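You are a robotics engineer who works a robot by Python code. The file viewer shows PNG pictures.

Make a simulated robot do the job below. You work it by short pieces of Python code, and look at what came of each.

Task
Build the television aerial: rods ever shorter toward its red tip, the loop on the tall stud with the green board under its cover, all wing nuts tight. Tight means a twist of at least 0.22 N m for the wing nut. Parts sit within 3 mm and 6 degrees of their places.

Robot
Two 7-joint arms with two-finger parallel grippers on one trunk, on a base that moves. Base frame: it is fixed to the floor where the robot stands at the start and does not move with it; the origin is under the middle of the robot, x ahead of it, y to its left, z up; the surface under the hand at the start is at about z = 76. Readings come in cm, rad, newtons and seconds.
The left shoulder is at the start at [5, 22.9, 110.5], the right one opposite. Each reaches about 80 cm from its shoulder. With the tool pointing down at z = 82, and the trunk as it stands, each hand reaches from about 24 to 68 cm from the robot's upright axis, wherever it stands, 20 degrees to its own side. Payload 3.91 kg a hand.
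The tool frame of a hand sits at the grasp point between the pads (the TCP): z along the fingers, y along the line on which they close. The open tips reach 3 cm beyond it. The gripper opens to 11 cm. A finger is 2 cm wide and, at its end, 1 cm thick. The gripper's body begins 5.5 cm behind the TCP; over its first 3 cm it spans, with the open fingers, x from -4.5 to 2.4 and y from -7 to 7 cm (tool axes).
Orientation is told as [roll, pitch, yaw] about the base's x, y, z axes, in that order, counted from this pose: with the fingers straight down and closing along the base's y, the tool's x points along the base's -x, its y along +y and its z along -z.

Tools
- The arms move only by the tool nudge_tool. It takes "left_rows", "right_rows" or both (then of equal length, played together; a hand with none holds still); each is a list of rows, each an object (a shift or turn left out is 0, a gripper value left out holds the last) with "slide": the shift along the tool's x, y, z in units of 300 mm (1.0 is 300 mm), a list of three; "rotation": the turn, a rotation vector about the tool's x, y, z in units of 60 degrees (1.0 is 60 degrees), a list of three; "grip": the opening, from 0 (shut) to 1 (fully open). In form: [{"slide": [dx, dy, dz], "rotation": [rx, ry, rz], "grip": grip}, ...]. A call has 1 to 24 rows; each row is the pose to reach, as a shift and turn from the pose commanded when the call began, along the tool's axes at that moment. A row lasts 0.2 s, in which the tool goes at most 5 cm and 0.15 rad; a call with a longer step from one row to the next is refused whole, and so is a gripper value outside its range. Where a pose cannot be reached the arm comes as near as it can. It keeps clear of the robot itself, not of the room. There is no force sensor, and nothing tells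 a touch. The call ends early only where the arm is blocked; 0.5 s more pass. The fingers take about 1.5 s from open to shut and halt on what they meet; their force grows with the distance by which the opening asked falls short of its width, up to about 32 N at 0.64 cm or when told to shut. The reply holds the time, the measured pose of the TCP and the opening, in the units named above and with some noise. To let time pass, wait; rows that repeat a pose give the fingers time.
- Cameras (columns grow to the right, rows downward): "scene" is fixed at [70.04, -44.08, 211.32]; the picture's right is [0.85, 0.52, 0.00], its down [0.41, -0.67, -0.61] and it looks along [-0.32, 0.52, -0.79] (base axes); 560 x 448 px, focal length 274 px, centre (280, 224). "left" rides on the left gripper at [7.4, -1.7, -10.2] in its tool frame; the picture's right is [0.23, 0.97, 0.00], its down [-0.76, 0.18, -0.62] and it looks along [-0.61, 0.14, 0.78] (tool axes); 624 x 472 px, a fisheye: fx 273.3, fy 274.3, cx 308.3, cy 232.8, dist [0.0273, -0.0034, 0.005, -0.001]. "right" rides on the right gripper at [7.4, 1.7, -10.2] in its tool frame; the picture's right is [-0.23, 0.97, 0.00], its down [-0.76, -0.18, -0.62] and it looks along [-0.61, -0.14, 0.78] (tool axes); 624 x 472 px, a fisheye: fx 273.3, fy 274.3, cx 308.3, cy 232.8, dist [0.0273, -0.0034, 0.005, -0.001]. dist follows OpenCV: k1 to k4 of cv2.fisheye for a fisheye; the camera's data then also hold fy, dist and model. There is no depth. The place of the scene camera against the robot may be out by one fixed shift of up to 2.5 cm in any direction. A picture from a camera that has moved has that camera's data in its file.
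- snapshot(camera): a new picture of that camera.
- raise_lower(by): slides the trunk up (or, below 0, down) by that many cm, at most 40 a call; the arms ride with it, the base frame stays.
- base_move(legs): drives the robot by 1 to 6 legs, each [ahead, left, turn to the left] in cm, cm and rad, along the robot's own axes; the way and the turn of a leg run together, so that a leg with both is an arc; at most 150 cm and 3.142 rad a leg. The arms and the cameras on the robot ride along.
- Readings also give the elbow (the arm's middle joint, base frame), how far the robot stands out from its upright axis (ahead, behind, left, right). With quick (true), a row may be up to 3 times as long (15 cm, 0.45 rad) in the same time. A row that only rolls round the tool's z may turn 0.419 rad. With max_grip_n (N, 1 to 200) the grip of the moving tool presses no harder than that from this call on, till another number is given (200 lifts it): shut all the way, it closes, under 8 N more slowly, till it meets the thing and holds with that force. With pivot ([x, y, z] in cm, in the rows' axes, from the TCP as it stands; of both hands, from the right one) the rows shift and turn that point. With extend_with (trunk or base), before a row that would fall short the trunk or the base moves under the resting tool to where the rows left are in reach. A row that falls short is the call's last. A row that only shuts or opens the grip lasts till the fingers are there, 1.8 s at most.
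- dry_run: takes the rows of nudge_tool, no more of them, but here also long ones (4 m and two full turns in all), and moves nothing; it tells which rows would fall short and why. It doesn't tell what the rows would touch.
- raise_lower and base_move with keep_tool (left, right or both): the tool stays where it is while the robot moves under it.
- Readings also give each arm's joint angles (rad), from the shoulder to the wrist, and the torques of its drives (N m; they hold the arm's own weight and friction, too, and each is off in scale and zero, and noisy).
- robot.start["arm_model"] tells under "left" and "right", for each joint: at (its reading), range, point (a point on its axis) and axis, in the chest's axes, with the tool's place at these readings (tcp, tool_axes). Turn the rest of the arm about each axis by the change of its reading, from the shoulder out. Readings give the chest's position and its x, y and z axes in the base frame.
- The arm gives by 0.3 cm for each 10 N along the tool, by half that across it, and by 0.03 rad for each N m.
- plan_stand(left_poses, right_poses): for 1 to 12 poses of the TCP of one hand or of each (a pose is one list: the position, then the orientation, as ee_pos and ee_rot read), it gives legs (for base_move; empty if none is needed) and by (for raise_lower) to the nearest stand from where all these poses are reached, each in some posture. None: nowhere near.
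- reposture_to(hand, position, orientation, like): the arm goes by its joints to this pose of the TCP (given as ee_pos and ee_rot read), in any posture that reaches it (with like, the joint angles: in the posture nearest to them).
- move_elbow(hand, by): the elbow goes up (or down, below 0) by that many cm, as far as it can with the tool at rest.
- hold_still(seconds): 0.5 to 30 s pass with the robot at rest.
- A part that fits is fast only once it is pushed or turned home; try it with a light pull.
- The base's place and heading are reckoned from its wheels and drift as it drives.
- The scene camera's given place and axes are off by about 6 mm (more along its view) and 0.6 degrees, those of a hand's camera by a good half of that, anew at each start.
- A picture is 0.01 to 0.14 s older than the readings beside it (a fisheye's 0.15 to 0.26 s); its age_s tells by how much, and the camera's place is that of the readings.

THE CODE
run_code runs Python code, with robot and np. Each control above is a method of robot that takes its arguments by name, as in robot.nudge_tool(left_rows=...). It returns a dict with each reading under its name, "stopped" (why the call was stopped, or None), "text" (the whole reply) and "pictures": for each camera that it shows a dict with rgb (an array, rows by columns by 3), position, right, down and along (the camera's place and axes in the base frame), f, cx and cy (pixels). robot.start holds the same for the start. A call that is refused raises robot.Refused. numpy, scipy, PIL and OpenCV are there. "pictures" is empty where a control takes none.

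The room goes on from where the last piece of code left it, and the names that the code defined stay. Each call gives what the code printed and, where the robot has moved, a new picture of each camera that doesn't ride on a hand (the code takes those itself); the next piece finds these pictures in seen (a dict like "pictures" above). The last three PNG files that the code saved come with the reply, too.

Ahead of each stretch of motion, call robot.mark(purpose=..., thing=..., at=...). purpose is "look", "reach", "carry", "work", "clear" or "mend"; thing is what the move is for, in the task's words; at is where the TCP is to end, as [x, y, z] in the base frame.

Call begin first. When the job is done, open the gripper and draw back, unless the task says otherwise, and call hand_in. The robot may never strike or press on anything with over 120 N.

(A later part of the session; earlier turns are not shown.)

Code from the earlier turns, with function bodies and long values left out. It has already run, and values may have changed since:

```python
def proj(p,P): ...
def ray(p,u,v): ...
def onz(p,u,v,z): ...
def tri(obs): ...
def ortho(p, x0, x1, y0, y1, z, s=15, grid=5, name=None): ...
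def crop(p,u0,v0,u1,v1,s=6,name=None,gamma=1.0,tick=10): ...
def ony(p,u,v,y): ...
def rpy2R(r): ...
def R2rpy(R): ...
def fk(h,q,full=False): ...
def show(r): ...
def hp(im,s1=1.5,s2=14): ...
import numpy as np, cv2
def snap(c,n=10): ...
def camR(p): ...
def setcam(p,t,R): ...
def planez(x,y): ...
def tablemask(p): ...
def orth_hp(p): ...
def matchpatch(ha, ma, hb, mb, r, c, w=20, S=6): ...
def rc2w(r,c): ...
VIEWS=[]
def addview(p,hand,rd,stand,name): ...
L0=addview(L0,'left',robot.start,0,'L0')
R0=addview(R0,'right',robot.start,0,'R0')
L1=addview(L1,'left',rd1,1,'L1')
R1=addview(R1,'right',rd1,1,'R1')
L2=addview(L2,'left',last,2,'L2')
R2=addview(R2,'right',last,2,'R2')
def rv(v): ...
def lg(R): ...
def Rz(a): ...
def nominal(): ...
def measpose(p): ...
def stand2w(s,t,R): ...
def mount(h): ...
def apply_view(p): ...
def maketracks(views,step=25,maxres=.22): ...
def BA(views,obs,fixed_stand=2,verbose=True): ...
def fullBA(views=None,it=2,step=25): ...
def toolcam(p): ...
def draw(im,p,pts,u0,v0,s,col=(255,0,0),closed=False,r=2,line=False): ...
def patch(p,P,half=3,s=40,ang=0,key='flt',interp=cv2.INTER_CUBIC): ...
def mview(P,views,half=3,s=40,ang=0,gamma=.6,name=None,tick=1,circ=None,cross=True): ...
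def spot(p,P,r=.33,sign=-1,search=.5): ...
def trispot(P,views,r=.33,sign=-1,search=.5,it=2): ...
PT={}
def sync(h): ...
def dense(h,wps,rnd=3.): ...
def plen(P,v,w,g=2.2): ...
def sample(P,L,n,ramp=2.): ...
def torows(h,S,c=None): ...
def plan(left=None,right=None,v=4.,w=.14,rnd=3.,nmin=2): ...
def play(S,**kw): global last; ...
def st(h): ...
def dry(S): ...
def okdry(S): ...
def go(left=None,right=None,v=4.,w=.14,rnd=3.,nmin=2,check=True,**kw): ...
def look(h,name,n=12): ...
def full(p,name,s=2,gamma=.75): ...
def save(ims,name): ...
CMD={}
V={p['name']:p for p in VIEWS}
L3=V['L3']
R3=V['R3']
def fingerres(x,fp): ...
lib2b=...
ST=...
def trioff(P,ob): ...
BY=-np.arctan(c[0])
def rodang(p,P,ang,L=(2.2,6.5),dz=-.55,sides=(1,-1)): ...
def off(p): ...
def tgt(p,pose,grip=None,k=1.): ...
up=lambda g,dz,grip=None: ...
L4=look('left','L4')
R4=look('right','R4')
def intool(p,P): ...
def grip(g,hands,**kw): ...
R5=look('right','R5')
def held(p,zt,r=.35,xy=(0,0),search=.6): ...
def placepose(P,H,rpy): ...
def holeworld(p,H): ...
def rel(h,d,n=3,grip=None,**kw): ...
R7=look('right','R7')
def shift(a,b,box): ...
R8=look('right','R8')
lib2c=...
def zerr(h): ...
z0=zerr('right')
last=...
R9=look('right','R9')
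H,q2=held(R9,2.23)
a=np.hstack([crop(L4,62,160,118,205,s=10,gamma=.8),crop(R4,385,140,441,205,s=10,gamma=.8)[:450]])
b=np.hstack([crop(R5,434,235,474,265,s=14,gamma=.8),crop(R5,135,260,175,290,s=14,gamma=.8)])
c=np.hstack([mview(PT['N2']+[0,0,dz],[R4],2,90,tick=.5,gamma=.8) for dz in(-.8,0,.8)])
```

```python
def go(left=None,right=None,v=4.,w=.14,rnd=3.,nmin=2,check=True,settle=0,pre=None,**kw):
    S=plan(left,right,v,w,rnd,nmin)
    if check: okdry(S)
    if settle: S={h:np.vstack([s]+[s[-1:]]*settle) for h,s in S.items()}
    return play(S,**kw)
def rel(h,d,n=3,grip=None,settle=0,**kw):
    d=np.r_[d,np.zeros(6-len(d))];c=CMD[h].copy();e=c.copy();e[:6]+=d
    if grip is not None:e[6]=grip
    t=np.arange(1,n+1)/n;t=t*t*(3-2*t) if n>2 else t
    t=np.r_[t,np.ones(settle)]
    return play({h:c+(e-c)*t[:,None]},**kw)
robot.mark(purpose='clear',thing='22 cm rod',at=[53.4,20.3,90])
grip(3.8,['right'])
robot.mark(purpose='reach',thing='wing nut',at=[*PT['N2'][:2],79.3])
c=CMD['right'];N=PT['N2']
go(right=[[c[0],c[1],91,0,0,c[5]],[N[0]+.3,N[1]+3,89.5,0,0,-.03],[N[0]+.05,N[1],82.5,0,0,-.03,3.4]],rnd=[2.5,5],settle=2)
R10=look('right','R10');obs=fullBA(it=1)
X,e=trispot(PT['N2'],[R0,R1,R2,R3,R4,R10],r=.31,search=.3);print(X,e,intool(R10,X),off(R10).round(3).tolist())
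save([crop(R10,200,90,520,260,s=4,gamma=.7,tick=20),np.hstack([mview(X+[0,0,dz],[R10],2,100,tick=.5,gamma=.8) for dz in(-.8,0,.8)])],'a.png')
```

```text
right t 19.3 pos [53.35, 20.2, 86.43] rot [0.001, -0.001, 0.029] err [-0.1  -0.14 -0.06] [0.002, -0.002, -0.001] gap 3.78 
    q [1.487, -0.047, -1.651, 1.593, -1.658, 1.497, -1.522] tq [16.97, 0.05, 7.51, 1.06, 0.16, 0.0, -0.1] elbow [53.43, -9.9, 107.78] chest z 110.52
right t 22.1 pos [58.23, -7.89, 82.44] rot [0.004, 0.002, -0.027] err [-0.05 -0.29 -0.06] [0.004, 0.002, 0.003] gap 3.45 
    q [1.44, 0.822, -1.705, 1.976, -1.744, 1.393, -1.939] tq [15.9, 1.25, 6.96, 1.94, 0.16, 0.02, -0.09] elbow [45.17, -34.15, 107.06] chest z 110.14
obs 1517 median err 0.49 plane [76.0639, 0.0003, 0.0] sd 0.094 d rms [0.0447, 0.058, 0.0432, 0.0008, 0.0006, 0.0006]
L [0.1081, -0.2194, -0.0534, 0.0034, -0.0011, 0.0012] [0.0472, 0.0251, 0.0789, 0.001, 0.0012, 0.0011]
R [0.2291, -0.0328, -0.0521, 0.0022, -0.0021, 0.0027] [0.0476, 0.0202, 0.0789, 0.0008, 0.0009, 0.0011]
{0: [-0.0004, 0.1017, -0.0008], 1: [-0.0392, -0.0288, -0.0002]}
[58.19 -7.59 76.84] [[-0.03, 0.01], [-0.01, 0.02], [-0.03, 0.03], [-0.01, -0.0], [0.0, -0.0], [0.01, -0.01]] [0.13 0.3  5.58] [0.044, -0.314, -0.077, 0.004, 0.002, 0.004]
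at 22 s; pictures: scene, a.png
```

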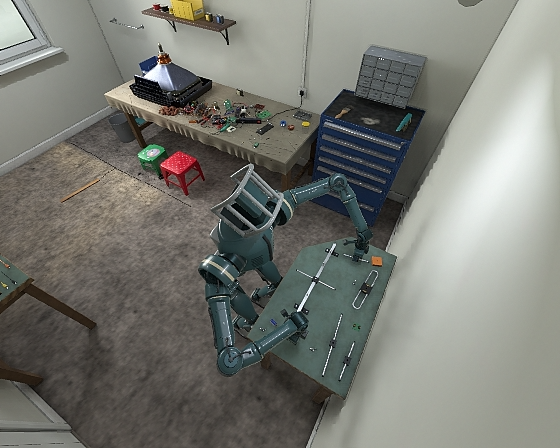

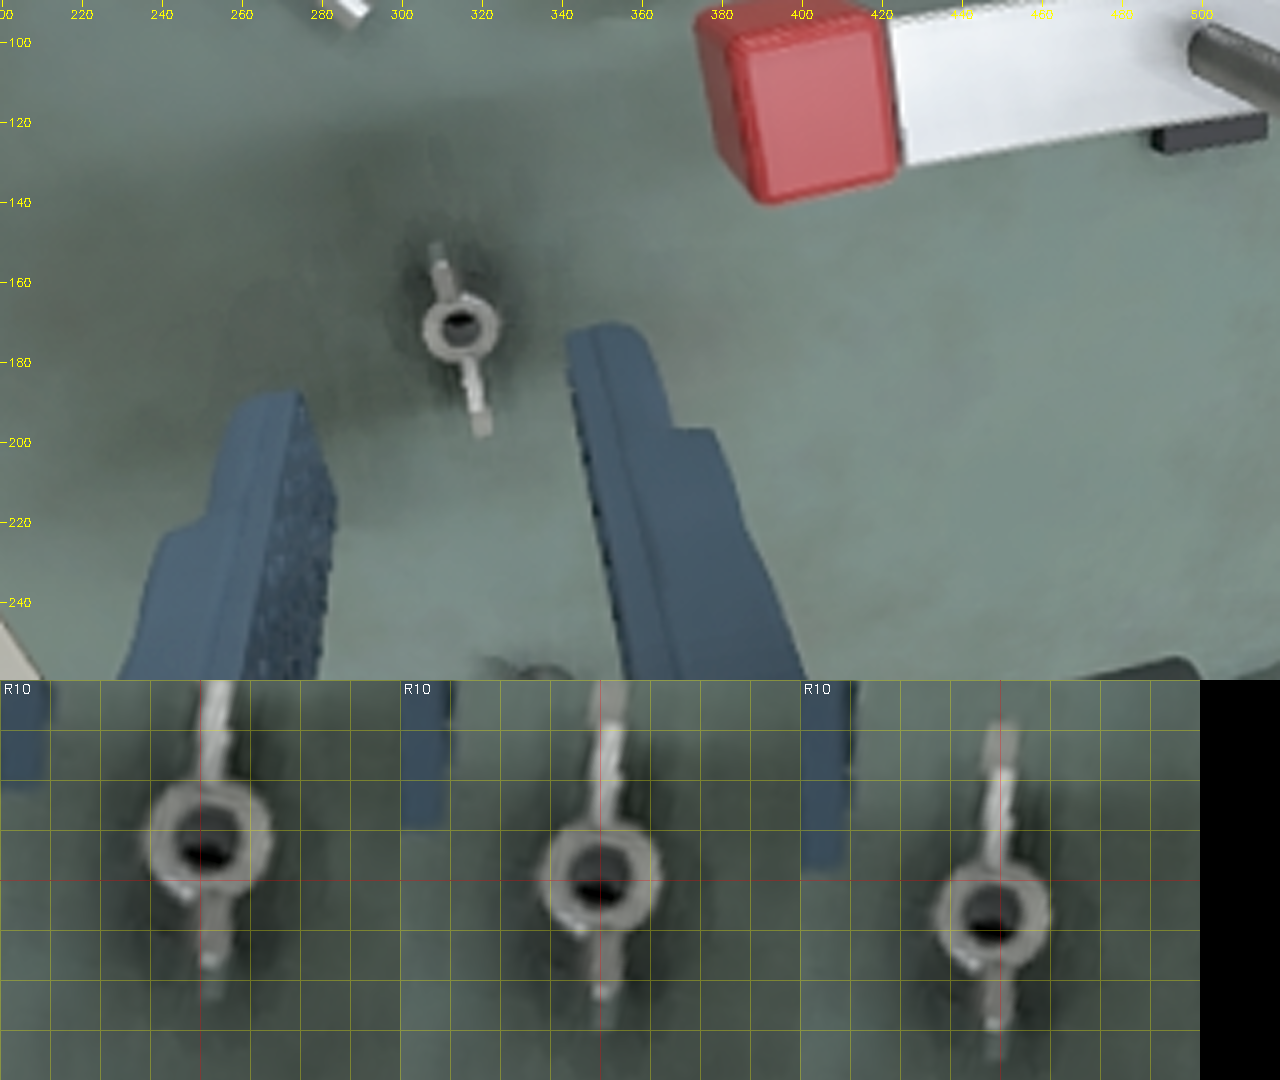

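```python
def ring(p,P,search=.4,r0=.33,r1=.6):
    P=np.array(P,float);s=40
    im,W=patch(p,P,search+1.3,s);g=np.log(np.maximum(im[...,0],0)+8)
    k=int(.85*s)+1;yy,xx=np.mgrid[-k:k+1,-k:k+1];rr=np.hypot(xx,yy)/s
    D=lambda r:np.clip((r-rr)*s/2+.5,0,1)
    gx=cv2.Sobel(g,cv2.CV_32F,1,0);gy=cv2.Sobel(g,cv2.CV_32F,0,1);m=np.hypot(gx,gy);sc=np.minimum(m,.5)/(m+1e-6);gx*=sc;gy*=sc
    w=np.exp(-((rr-r0)/.035)**2)*1.3-np.exp(-((rr-r1)/.035)**2);ux=xx/(rr*s+1e-6);uy=yy/(rr*s+1e-6)
    N=cv2.filter2D(gx,-1,(w*ux).astype(np.float32))+cv2.filter2D(gy,-1,(w*uy).astype(np.float32))
    N2=np.where(np.linalg.norm(W-P,axis=-1)<search,N,-1e9);i,j=np.unravel_index(N2.argmax(),N.shape)
    di=(N[i+1,j]-N[i-1,j])/2/(2*N[i,j]-N[i+1,j]-N[i-1,j]);dj=(N[i,j+1]-N[i,j-1])/2/(2*N[i,j]-N[i,j+1]-N[i,j-1])
    return W[i,j]-np.array([np.clip(di,-1,1),np.clip(dj,-1,1),0])/s,N[i,j]
print([ring(p,X) for p in(R3,R4,R10)])
N=ring(R10,X)[0];PT['N2']=N
g=tgt(R10,[N[0],N[1],planez(*N[:2])+3.25,0,0,-.025],2.6,k=.85)
go(right=[up(g,1.5),g],v=1.5,rnd=1,settle=2)
R11=look('right','R11');obs=fullBA(it=1)
X,e=trispot(PT['N2'],[R0,R1,R2,R3,R4,R10],r=.31,search=.3);N=ring(R11,X)[0];print(X,N,intool(R11,N),off(R11).round(3).tolist(),R11['T'],planez(*N[:2]))
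save([crop(R11,200,120,520,260,s=4,gamma=.7,tick=20),np.hstack([mview(N+[0,0,dz],[R11],2,100,tick=.5,gamma=.8) for dz in(-.8,0,.8)])],'a.png')
```

```text
[(array([58.22, -7.59, 76.84]), np.float32(292.42303)), (array([58.21, -7.59, 76.84]), np.float32(274.57092)), (array([58.22, -7.59, 76.84]), np.float32(281.1262))]
right t 23.5 pos [58.33, -7.37, 79.23] rot [-0.003, -0.003, -0.026] err [ 0.15 -0.05 -0.15] [0.001, -0.001, 0.002] gap 2.7 
    q [1.379, 0.787, -1.737, 1.941, -1.817, 1.344, -1.92] tq [15.48, 1.1, 6.94, 1.74, 0.15, -0.05, -0.15] elbow [45.51, -33.6, 105.51] chest z 110.13
obs 1581 median err 0.5 plane [76.0971, 0.0004, -0.0] sd 0.091 d rms [0.0483, 0.0561, 0.0448, 0.0008, 0.0005, 0.0005]
L [0.1142, -0.2197, -0.0595, 0.0036, -0.0013, 0.0009] [0.0471, 0.0248, 0.0788, 0.001, 0.0012, 0.0011]
R [0.2326, -0.0385, -0.0576, 0.0023, -0.0021, 0.0024] [0.0475, 0.0196, 0.0788, 0.0007, 0.0009, 0.001]
{0: [0.0176, 0.1059, -0.0007], 1: [-0.0311, -0.0247, -0.0002]}
[58.21 -7.57 76.88] [58.23 -7.58 76.88] [ 0.03 -0.2   2.29] [0.079, -0.046, -0.207, 0.0, -0.001, 0.002] [58.26 -7.37 79.17] 76.09706360325329
at 24 s; pictures: scene, a.png
```

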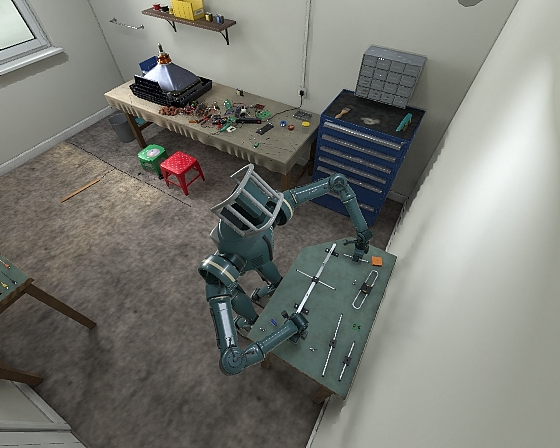

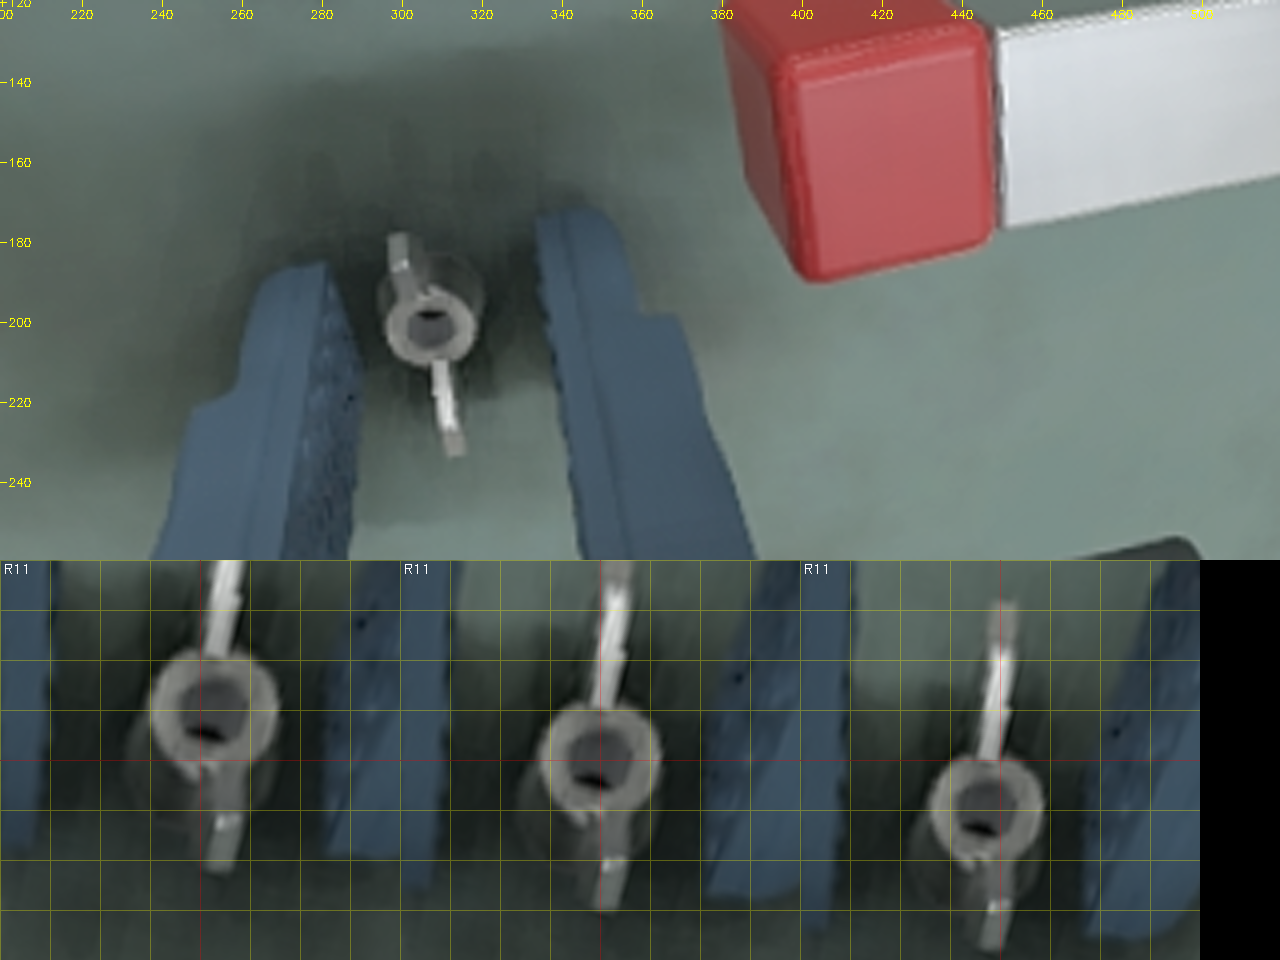

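```python
rel('right',[-.03,-.18,.14],2,grip=2.0)
grip(0,['right'])
R12=look('right','R12');obs=fullBA(it=1)
N=ring(R12,X)[0];print(N,intool(R12,N),off(R12).round(3).tolist(),R12['T'],planez(*N[:2]))
save([crop(R12,200,120,520,260,s=4,gamma=.7,tick=20),np.hstack([mview(N+[0,0,dz],[R12],2,100,tick=.5,gamma=.8) for dz in(-.8,0,.8)])],'a.png')
```

```text
right t 24.2 pos [58.26, -7.58, 79.44] rot [-0.003, -0.003, -0.026] err [ 0.11 -0.08 -0.08] [0.001, -0.001, 0.002] gap 1.99 
    q [1.382, 0.792, -1.735, 1.944, -1.812, 1.347, -1.925] tq [16.35, 1.58, 6.92, 1.65, 0.21, 0.05, -0.16] elbow [45.7, -33.87, 105.67] chest z 110.14
right t 24.8 pos [58.22, -7.63, 79.45] rot [-0.003, -0.003, -0.026] err [ 0.07 -0.13 -0.07] [0.001, -0.001, 0.002] gap 1.19 
    q [1.382, 0.796, -1.735, 1.946, -1.812, 1.347, -1.925] tq [15.93, 0.69, 6.78, 1.43, 0.18, -0.01, -0.15] elbow [45.7, -33.87, 105.67] chest z 110.13
obs 1643 median err 0.5 plane [76.1128, 0.0004, -0.0002] sd 0.09 d rms [0.0492, 0.056, 0.0486, 0.0008, 0.0005, 0.0005]
L [0.1192, -0.2201, -0.065, 0.0038, -0.0014, 0.0008] [0.0471, 0.0246, 0.0788, 0.001, 0.0012, 0.0011]
R [0.2481, -0.0427, -0.0527, 0.0025, -0.0024, 0.0022] [0.0474, 0.0193, 0.0788, 0.0007, 0.0009, 0.001]
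{0: [0.0256, 0.1026, -0.0007], 1: [-0.0274, -0.03, -0.0001]}
[58.21 -7.51 76.88] [0.02 0.06 2.53] [0.079, -0.066, -0.112, 0.001, -0.001, 0.002] [58.23 -7.57 79.41] 76.1166480388842
at 25 s; pictures: scene, a.png
```

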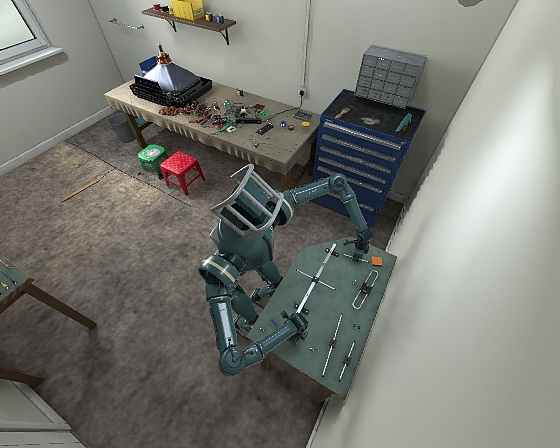

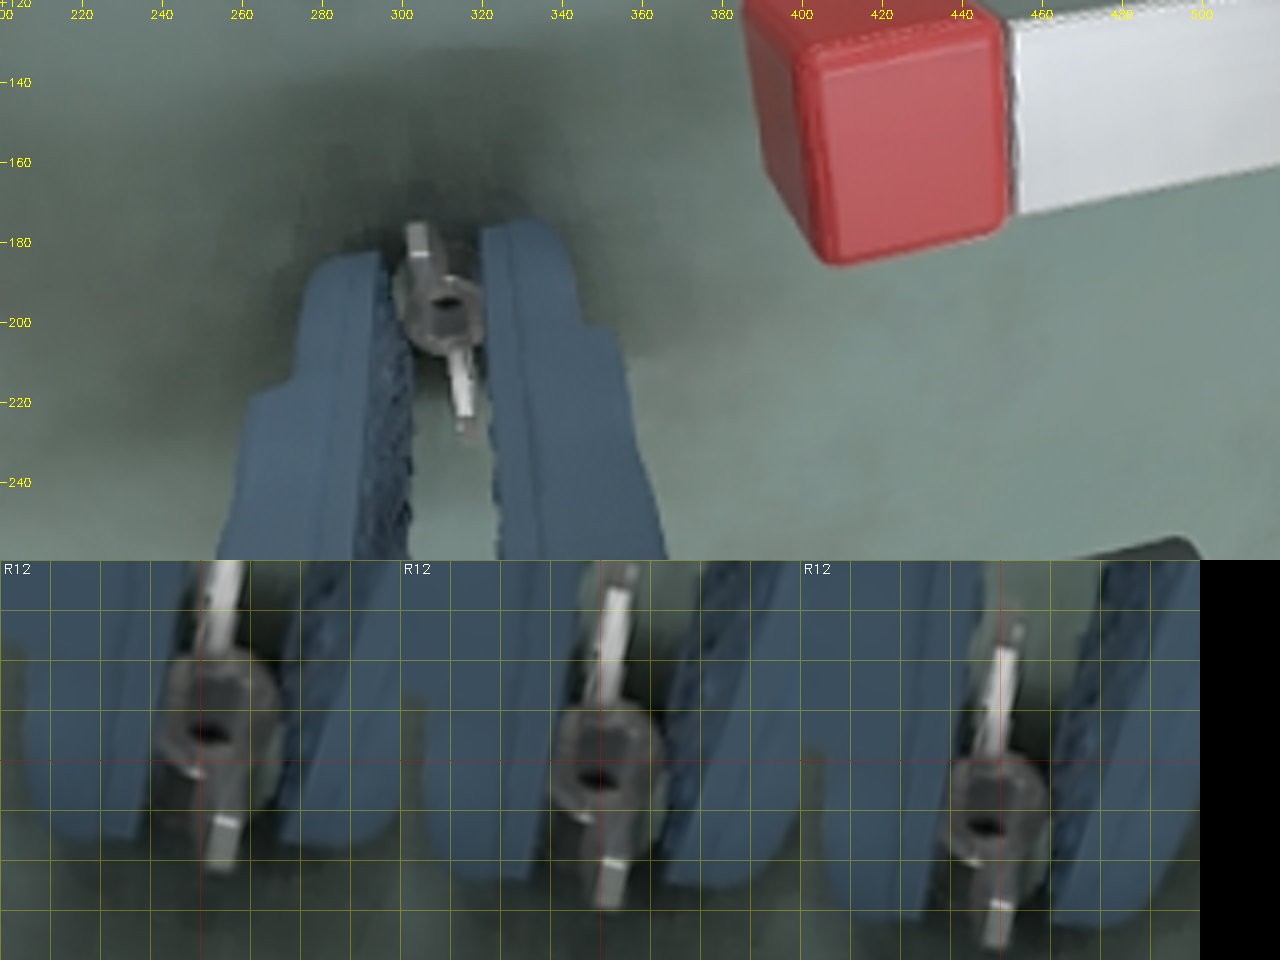

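```python
robot.mark(purpose='carry',thing='wing nut',at=[*ST[3][:2],88.3])
c=CMD['right'];P=ST[3]
go(right=[[c[0],c[1],91,0,0,.15],[P[0],P[1],90.8,0,0,1.3]],rnd=7,settle=2)
R13=look('right','R13');obs=fullBA(it=1)
def toolview(p):
    q=toolcam(p);F=np.diag([-1.,1,-1]);setcam(q,F@q['position'],F@camR(q));return q
print(R13['T'],off(R13).round(3).tolist())
q=toolview(R13);Hn=ring(q,[0,0,-2.53],search=.25)[0];print(Hn)
save([crop(R13,200,90,440,260,s=5,gamma=.7,tick=20),np.hstack([mview([0,0,-2.53],[q],2,100,tick=.5,gamma=.8,circ=[.33,.6]),mview(ST[3],[R13],2,100,tick=.5,gamma=.8,circ=[.21]),mview([*ST[3][:2],84.3],[R13],2,100,ang=BY,tick=.5,gamma=.6)])],'a.png')
full(R13,'b.png')
```

```text
right t 28.0 pos [53.2, 20.45, 90.7] rot [-0.004, -0.004, 1.3] err [-0.11  0.04 -0.1 ] [0.003, -0.005, -0.0] gap 1.19 
    q [1.559, -0.047, -1.59, 1.613, -1.587, 1.55, -2.782] tq [17.81, 0.08, 7.24, 0.19, 0.1, 0.08, -0.15] elbow [53.76, -9.79, 110.28] chest z 110.65
obs 1761 median err 0.54 plane [76.0794, 0.0014, 0.0001] sd 0.08 d rms [0.0451, 0.0565, 0.0463, 0.0008, 0.0006, 0.0007]
L [0.1193, -0.2281, -0.0243, 0.003, -0.0031, 0.0008] [0.0398, 0.0235, 0.0708, 0.001, 0.0011, 0.001]
R [0.2389, -0.0626, -0.0049, 0.0018, -0.0041, 0.0027] [0.0371, 0.0174, 0.0692, 0.0006, 0.0007, 0.001]
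{0: [-0.0049, 0.0844, -0.0004], 1: [-0.052, -0.0495, 0.0001]}
[53.12 20.49 90.72] [-0.186, 0.082, -0.083, -0.002, -0.004, -0.001]
[ 0.25 -0.07 -2.53]
at 28 s; pictures: scene, a.png, b.png
```

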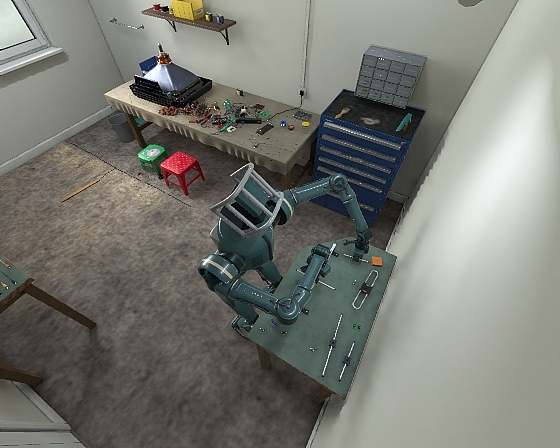

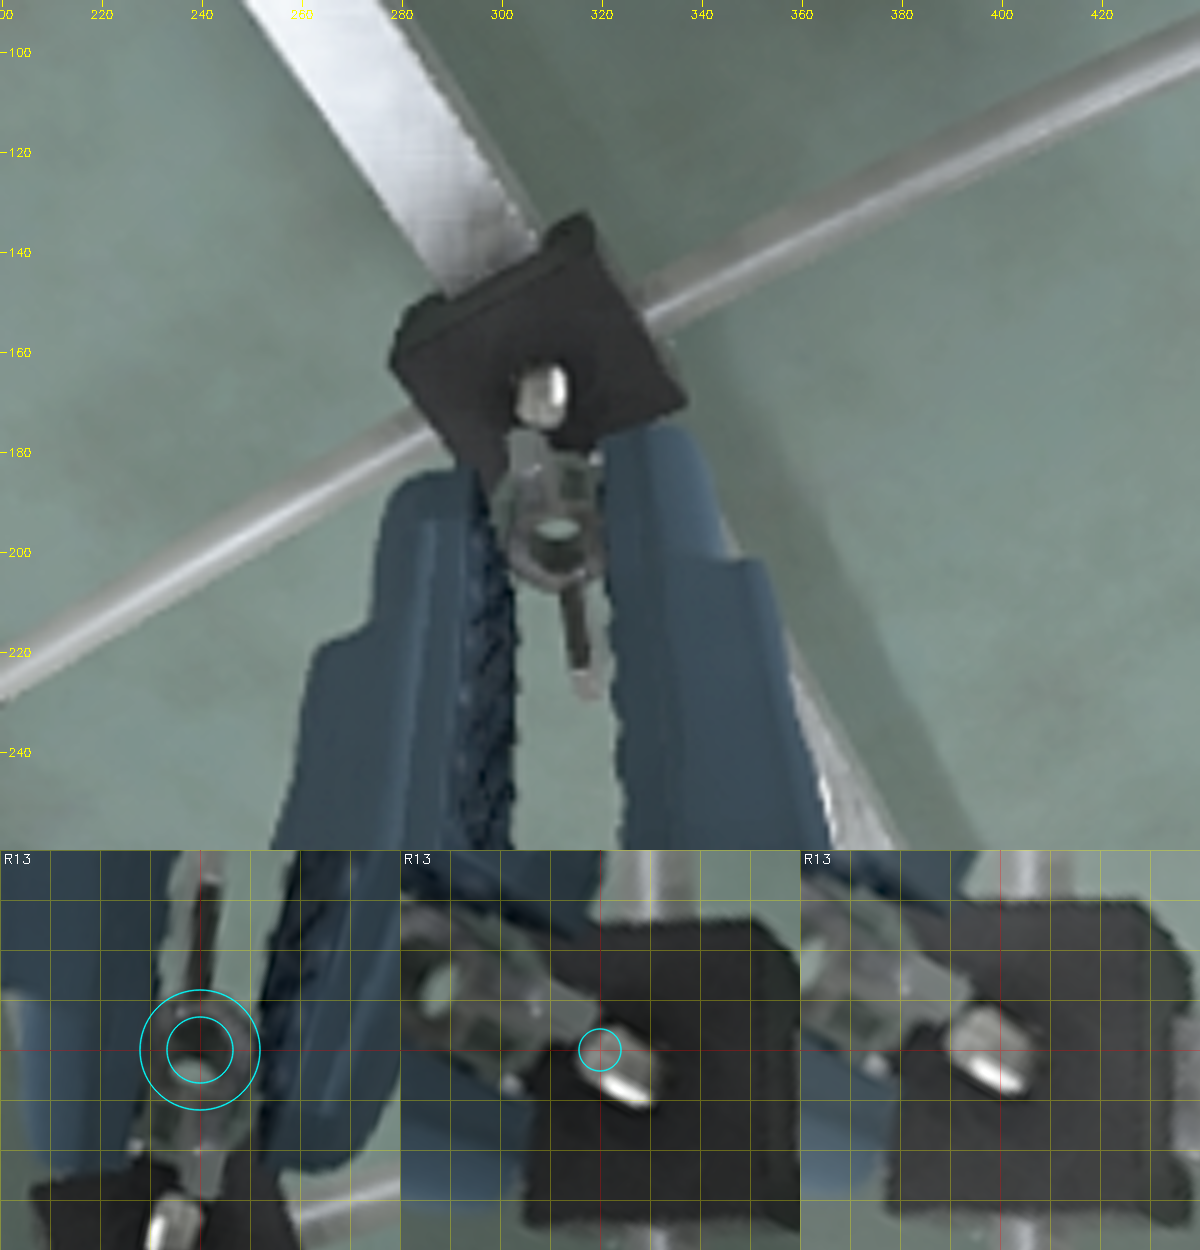

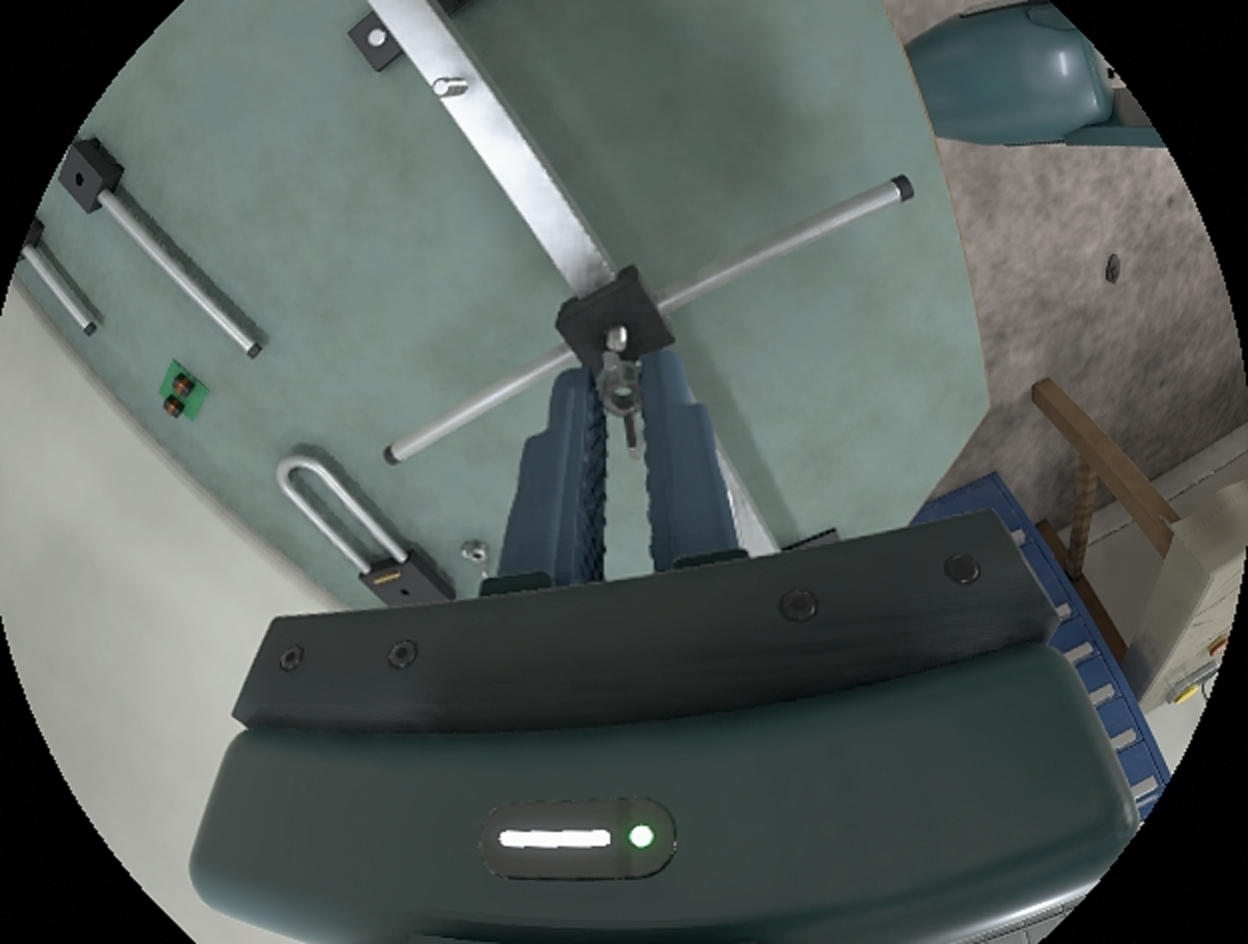

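```python
save([mview(ST[3],[R13,R5,R1,R2],.8,180,tick=.2,gamma=1,circ=[.21]),mview(ST[2],[R13,R5,R1,R2],.8,180,tick=.2,gamma=1,circ=[.21]),mview(ST[1],[R10,R3,R0,R2],.8,180,tick=.2,gamma=1,circ=[.21]),mview(ST[4],[R9,R8,L2,R1],.8,180,tick=.2,gamma=1,circ=[.21])],'a.png')
```

```text
at 28 s; pictures: a.png
```

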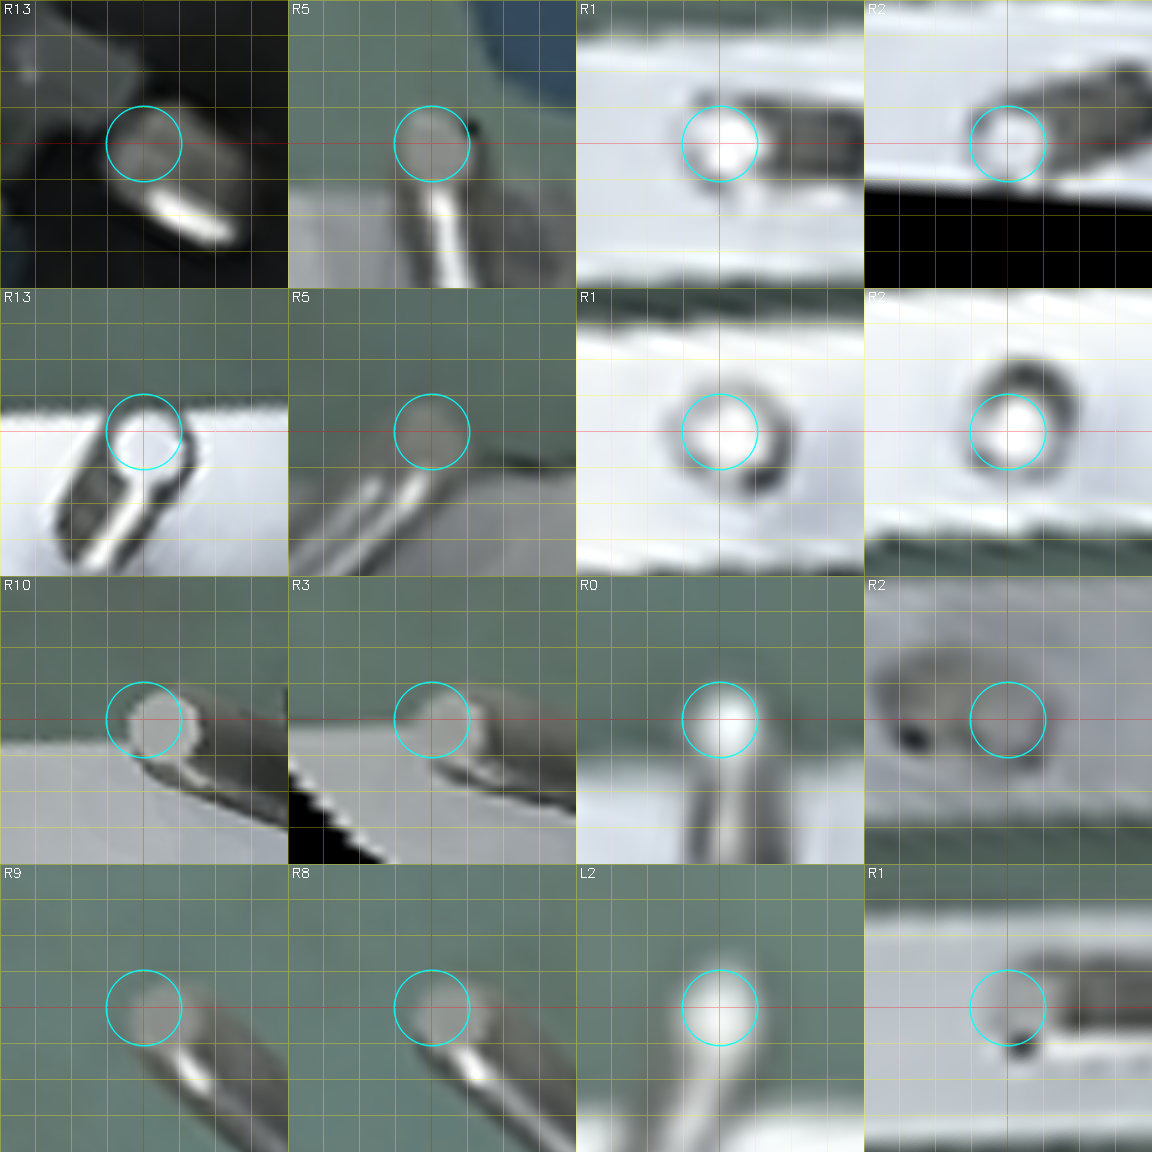

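```python
SOB={}
def addob(i,ob): SOB.setdefault(i,[]).extend([(p,*proj(p,ST[i]+[dx,dy,0])) for p,dx,dy in ob])
def retri(verbose=False):
    for i,o in SOB.items():
        A=np.zeros((3,3));b=np.zeros(3)
        for p,u,v in o:
            d=ray(p,u,v);M=(np.eye(3)-np.outer(d,d))/np.sum((ST[i]-p['position'])**2);A+=M;b+=M@p['position']
        ST[i]=np.linalg.solve(A,b)
        if verbose: print(i,ST[i],[np.round(onz(p,u,v,ST[i][2])-ST[i],2)[:2].tolist() for p,u,v in o])
addob(3,[(R13,-.015,-.015),(R5,-.015,-.03),(R1,-.015,-.02),(R2,-.01,-.035)])
addob(2,[(R13,-.05,-.03),(R5,-.035,0),(R1,-.01,-.02),(R2,-.015,-.04)])
addob(1,[(R10,-.05,-.11),(R3,-.03,-.095),(R0,-.03,-.05),(R2,-.04,-.02)])
addob(4,[(R9,-.055,-.12),(R8,-.055,-.105),(L2,-.045,0),(R1,.015,-.08)])
retri(True)
def upd(**k):
    global obs
    obs=fullBA(it=1,**k);retri()
HN=np.array([0,0,3.31])
go(right=[[ST[3][0]+.08,ST[3][1],ST[3][2]+.3+3.31+.1,0,0,1.3]],v=1,settle=2)
R14=look('right','R14');upd()
print(holeworld(R14,HN)-ST[3],off(R14).round(3).tolist())
q=toolview(R14)
save([crop(R14,200,110,440,260,s=5,gamma=.7,tick=20),np.hstack([mview([0,0,-2.53],[q],2,100,tick=.5,gamma=.8,circ=[.33,.6]),mview(ST[3],[R14],2,100,tick=.5,gamma=.8,circ=[.21]),mview([*ST[3][:2],84.3],[R14],2,100,ang=BY,tick=.5,gamma=.6)])],'a.png')
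```

```text
3 [53.29 20.38 85.01] [[-0.0, 0.01], [-0.0, -0.0], [0.0, 0.0], [0.01, -0.01]]
2 [53.55 10.92 84.95] [[-0.01, -0.01], [0.01, 0.0], [0.01, 0.01], [0.0, -0.01]]
1 [53.8   0.92 84.95] [[-0.0, -0.01], [0.01, 0.02], [0.02, 0.0], [-0.02, 0.01]]
4 [53.06 29.89 86.64] [[0.01, -0.0], [-0.01, -0.0], [-0.02, 0.01], [-0.0, 0.02]]
right t 29.5 pos [53.25, 20.48, 88.56] rot [-0.004, -0.004, 1.3] err [-0.12  0.1  -0.16] [0.003, -0.005, -0.0] gap 1.19 
    q [1.527, -0.051, -1.625, 1.602, -1.621, 1.518, -2.786] tq [16.71, -0.24, 7.21, 0.46, 0.15, 0.0, -0.1] elbow [53.48, -9.48, 109.58] chest z 110.65
obs 1887 median err 0.55 plane [76.0531, 0.0013, 0.0003] sd 0.076 d rms [0.043, 0.0573, 0.0472, 0.0008, 0.0006, 0.0007]
L [0.1049, -0.229, -0.0104, 0.0029, -0.0028, 0.0006] [0.0367, 0.0229, 0.0677, 0.0009, 0.0011, 0.001]
R [0.2133, -0.0775, 0.0154, 0.0016, -0.0039, 0.0025] [0.0324, 0.0166, 0.0656, 0.0005, 0.0006, 0.001]
{0: [-0.0051, 0.072, -0.0004], 1: [-0.0521, -0.0602, 0.0001]}
[-0.08  0.15  0.31] [-0.165, 0.138, -0.112, -0.004, -0.002, -0.0]
at 30 s; pictures: scene, a.png
```

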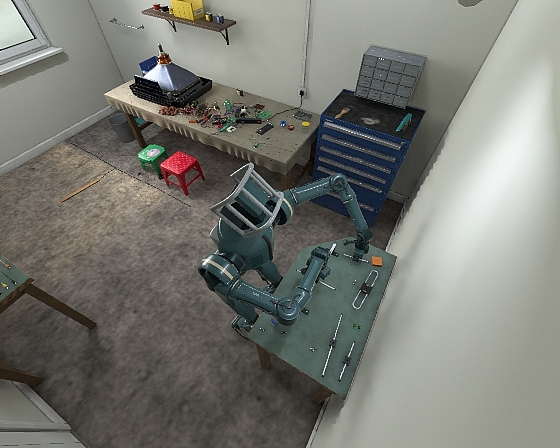

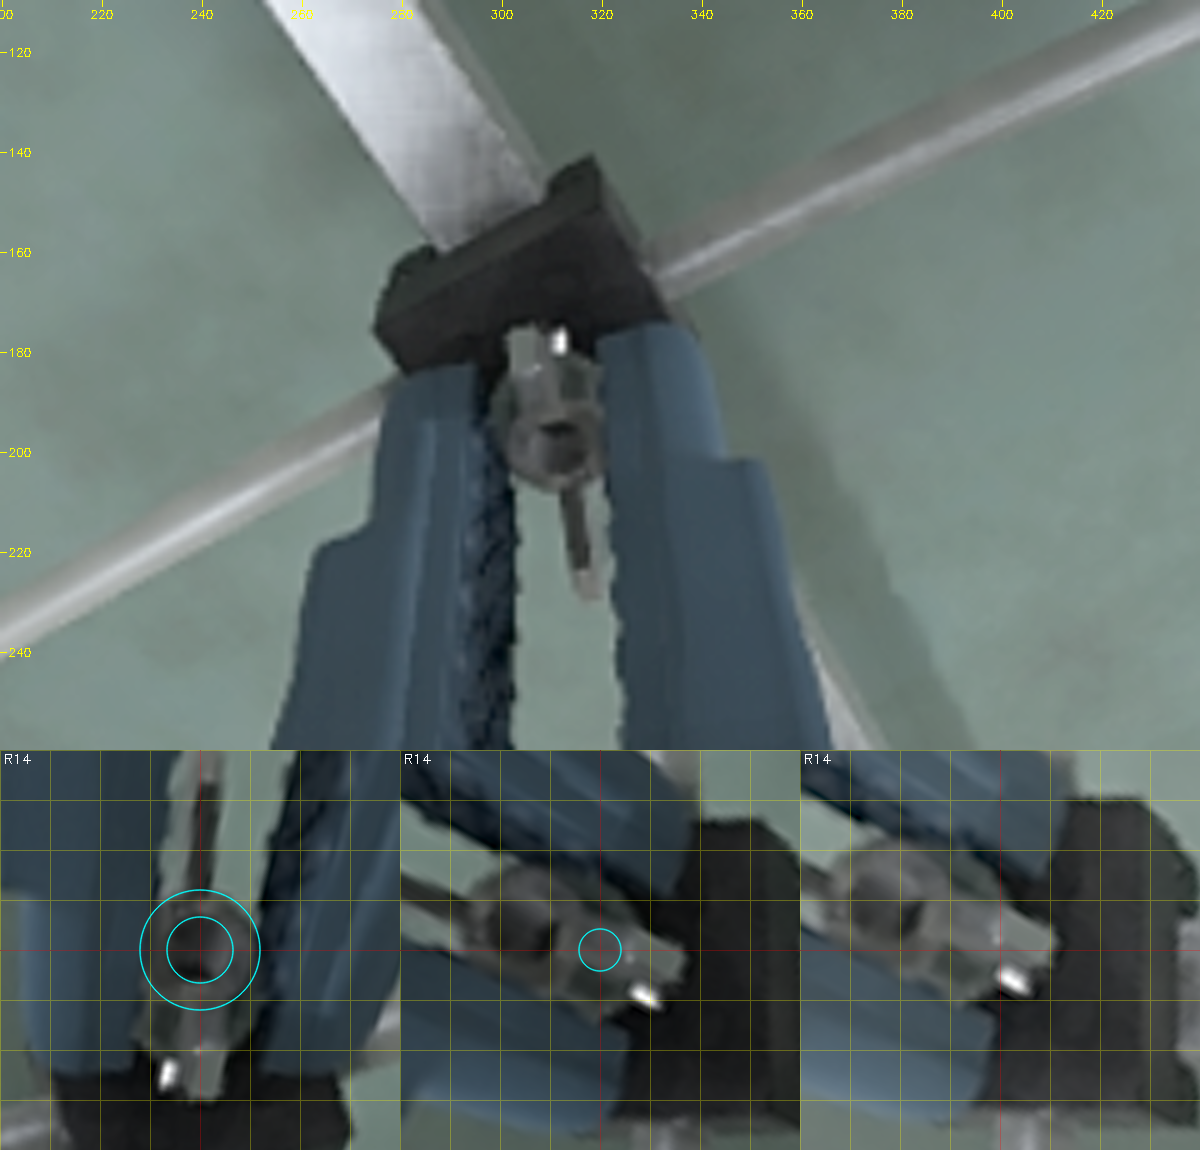

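```python
rel('right',[.08,-.15,-.12],2,settle=2)
R15=look('right','R15');upd()
e=holeworld(R15,HN)-ST[3];print(e,off(R15).round(3).tolist())
if np.hypot(*e[:2])<.09:
    rel('right',[-e[0]*.7,-e[1]*.7,-e[2]-.35],3,settle=2)
    R16=look('right','R16');upd()
    e=holeworld(R16,HN)-ST[3];print(e,off(R16).round(3).tolist())
    q=toolview(R16)
    save([crop(R16,200,110,440,260,s=5,gamma=.7,tick=20),np.hstack([mview([0,0,-2.53],[toolview(R15),q],2,100,tick=.5,gamma=.8,circ=[.33,.6]),mview([*ST[3][:2],84.3],[R16],2,100,ang=BY,tick=.5,gamma=.6)])],'a.png')
```

```text
right t 30.4 pos [53.34, 20.32, 88.45] rot [-0.004, -0.004, 1.3] err [-0.11  0.09 -0.15] [0.003, -0.005, -0.0] gap 1.19 
    q [1.524, -0.044, -1.628, 1.604, -1.623, 1.515, -2.789] tq [17.04, 0.21, 7.5, 0.91, 0.14, 0.06, -0.08] elbow [53.81, -9.53, 109.21] chest z 110.65
obs 1994 median err 0.56 plane [76.0678, 0.0012, 0.0003] sd 0.074 d rms [0.0435, 0.0564, 0.046, 0.0008, 0.0006, 0.0007]
L [0.1155, -0.2297, -0.0244, 0.003, -0.0028, 0.0006] [0.035, 0.0227, 0.0661, 0.0009, 0.0011, 0.001]
R [0.2284, -0.0812, 0.0024, 0.0017, -0.0039, 0.0025] [0.0299, 0.016, 0.0637, 0.0005, 0.0006, 0.001]
{0: [-0.0075, 0.0743, -0.0004], 1: [-0.0545, -0.06, 0.0001]}
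[ 0.06 -0.03  0.15] [-0.11, 0.107, -0.143, -0.004, -0.002, -0.001]
right t 31.5 pos [53.23, 20.3, 88.05] rot [-0.002, -0.007, 1.3] err [-0.18  0.05 -0.05] [0.006, -0.004, -0.0] gap 1.18 
    q [1.517, -0.04, -1.634, 1.609, -1.632, 1.504, -2.787] tq [16.61, 0.73, 6.61, 0.84, 0.19, 0.54, -0.1] elbow [53.7, -9.94, 109.13] chest z 110.65
obs 2120 median err 0.55 plane [76.0582, 0.0011, 0.0003] sd 0.072 d rms [0.042, 0.0556, 0.045, 0.0008, 0.0006, 0.0007]
L [0.1081, -0.229, -0.0216, 0.003, -0.0026, 0.0007] [0.0338, 0.0225, 0.065, 0.0009, 0.0011, 0.001]
R [0.2218, -0.0745, 0.0053, 0.0019, -0.0037, 0.0025] [0.0281, 0.0156, 0.0624, 0.0005, 0.0005, 0.0009]
{0: [-0.0049, 0.0725, -0.0003], 1: [-0.0499, -0.0589, 0.0002]}
[-0.02 -0.03 -0.27] [-0.141, 0.069, -0.078, -0.003, -0.007, -0.0]
at 32 s; pictures: scene, a.png
```

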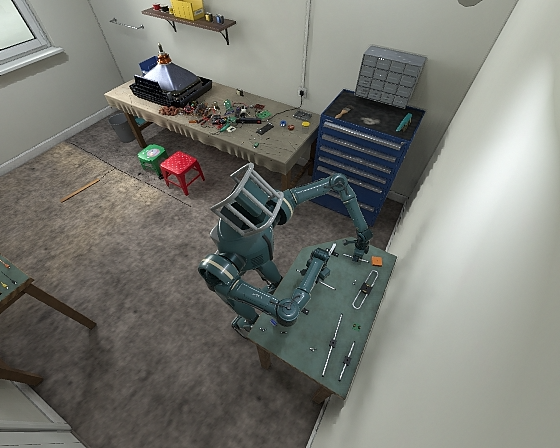

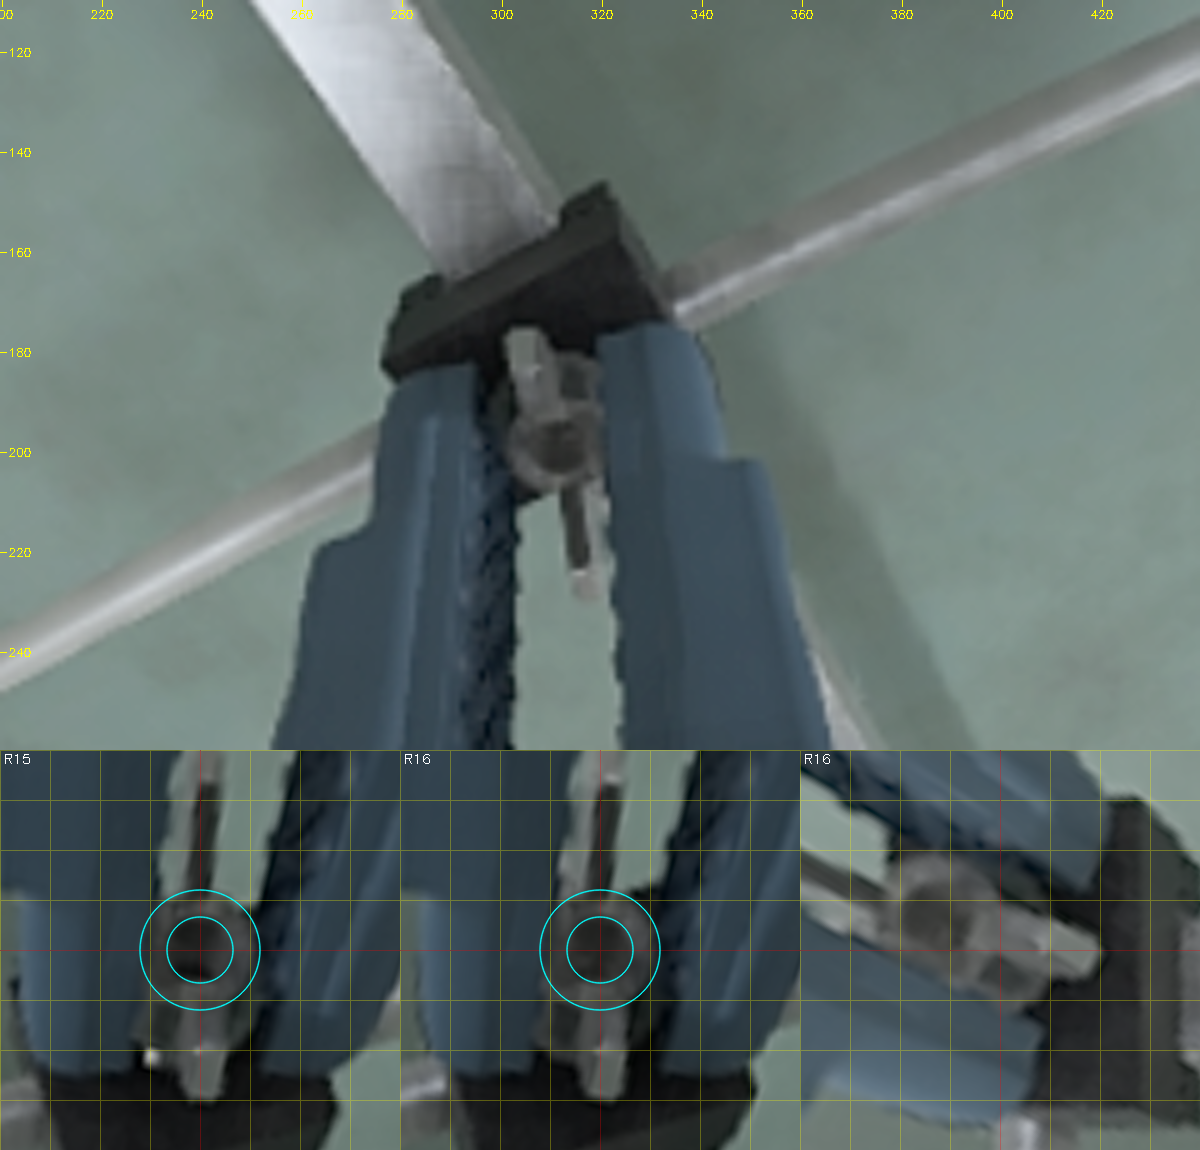

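```python
def turn(h,ang,dz=0,step=.3,settle=1,pre=None):
    c=CMD[h].copy();S=[]
    if pre is not None:
        c[:3]+=pre;S.append(c.copy())
    n=int(np.ceil(abs(ang)/step))+1
    sp=np.ones(n);sp[0]=sp[-1]=.5;t=np.cumsum(sp)/sp.sum()
    for a in t:
        s=c.copy();s[5]+=ang*a;s[2]+=dz*a;S.append(s)
    S+=[S[-1]]*settle
    return play({h:np.array(S)})
robot.mark(purpose='work',thing='wing nut',at=[*ST[3][:2],87.6])
def nutview(p,zt,i,zs=84.3,name='a.png'):
    save([crop(p,200,110,440,260,s=5,gamma=.7,tick=20),np.hstack([mview([0,0,-zt],[toolview(p)],2,100,tick=.5,gamma=.7,circ=[.33,.6]),mview([0,0,-zt+.8],[toolview(p)],2,100,tick=.5,gamma=.7),mview([*ST[i][:2],zs],[p],2,100,ang=BY,tick=.5,gamma=.6)])],name)
turn('right',-1.5,pre=[0,0,-.15],settle=2)
R17=look('right','R17');upd()
e=holeworld(R17,HN)-ST[3];print(e,off(R17).round(3).tolist());nutview(R17,2.53,3)
```

```text
right t 33.5 pos [53.23, 20.37, 87.99] rot [0.009, 0.002, -0.194] err [-0.18  0.12  0.04] [0.009, 0.0, 0.006] gap 1.17 
    q [1.492, -0.04, -1.613, 1.607, -1.651, 1.527, -1.295] tq [17.2, 1.22, 5.41, 0.19, -0.07, 0.84, -0.04] elbow [53.74, -9.68, 108.24] chest z 110.65
obs 2245 median err 0.56 plane [76.0355, 0.0012, 0.0003] sd 0.071 d rms [0.04, 0.0538, 0.0458, 0.0008, 0.0007, 0.0009]
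L [0.0987, -0.2264, -0.0091, 0.003, -0.0025, 0.0007] [0.0332, 0.0222, 0.0644, 0.0009, 0.001, 0.001]
R [0.2134, -0.0854, 0.0087, 0.002, -0.0036, 0.0022] [0.027, 0.0153, 0.0616, 0.0005, 0.0005, 0.0009]
{0: [-0.0097, 0.0848, -0.0007], 1: [-0.0517, -0.0428, -0.0001]}
[-0.05  0.   -0.29] [-0.148, 0.108, 0.033, 0.009, 0.002, 0.009]
at 34 s; pictures: scene, a.png
```

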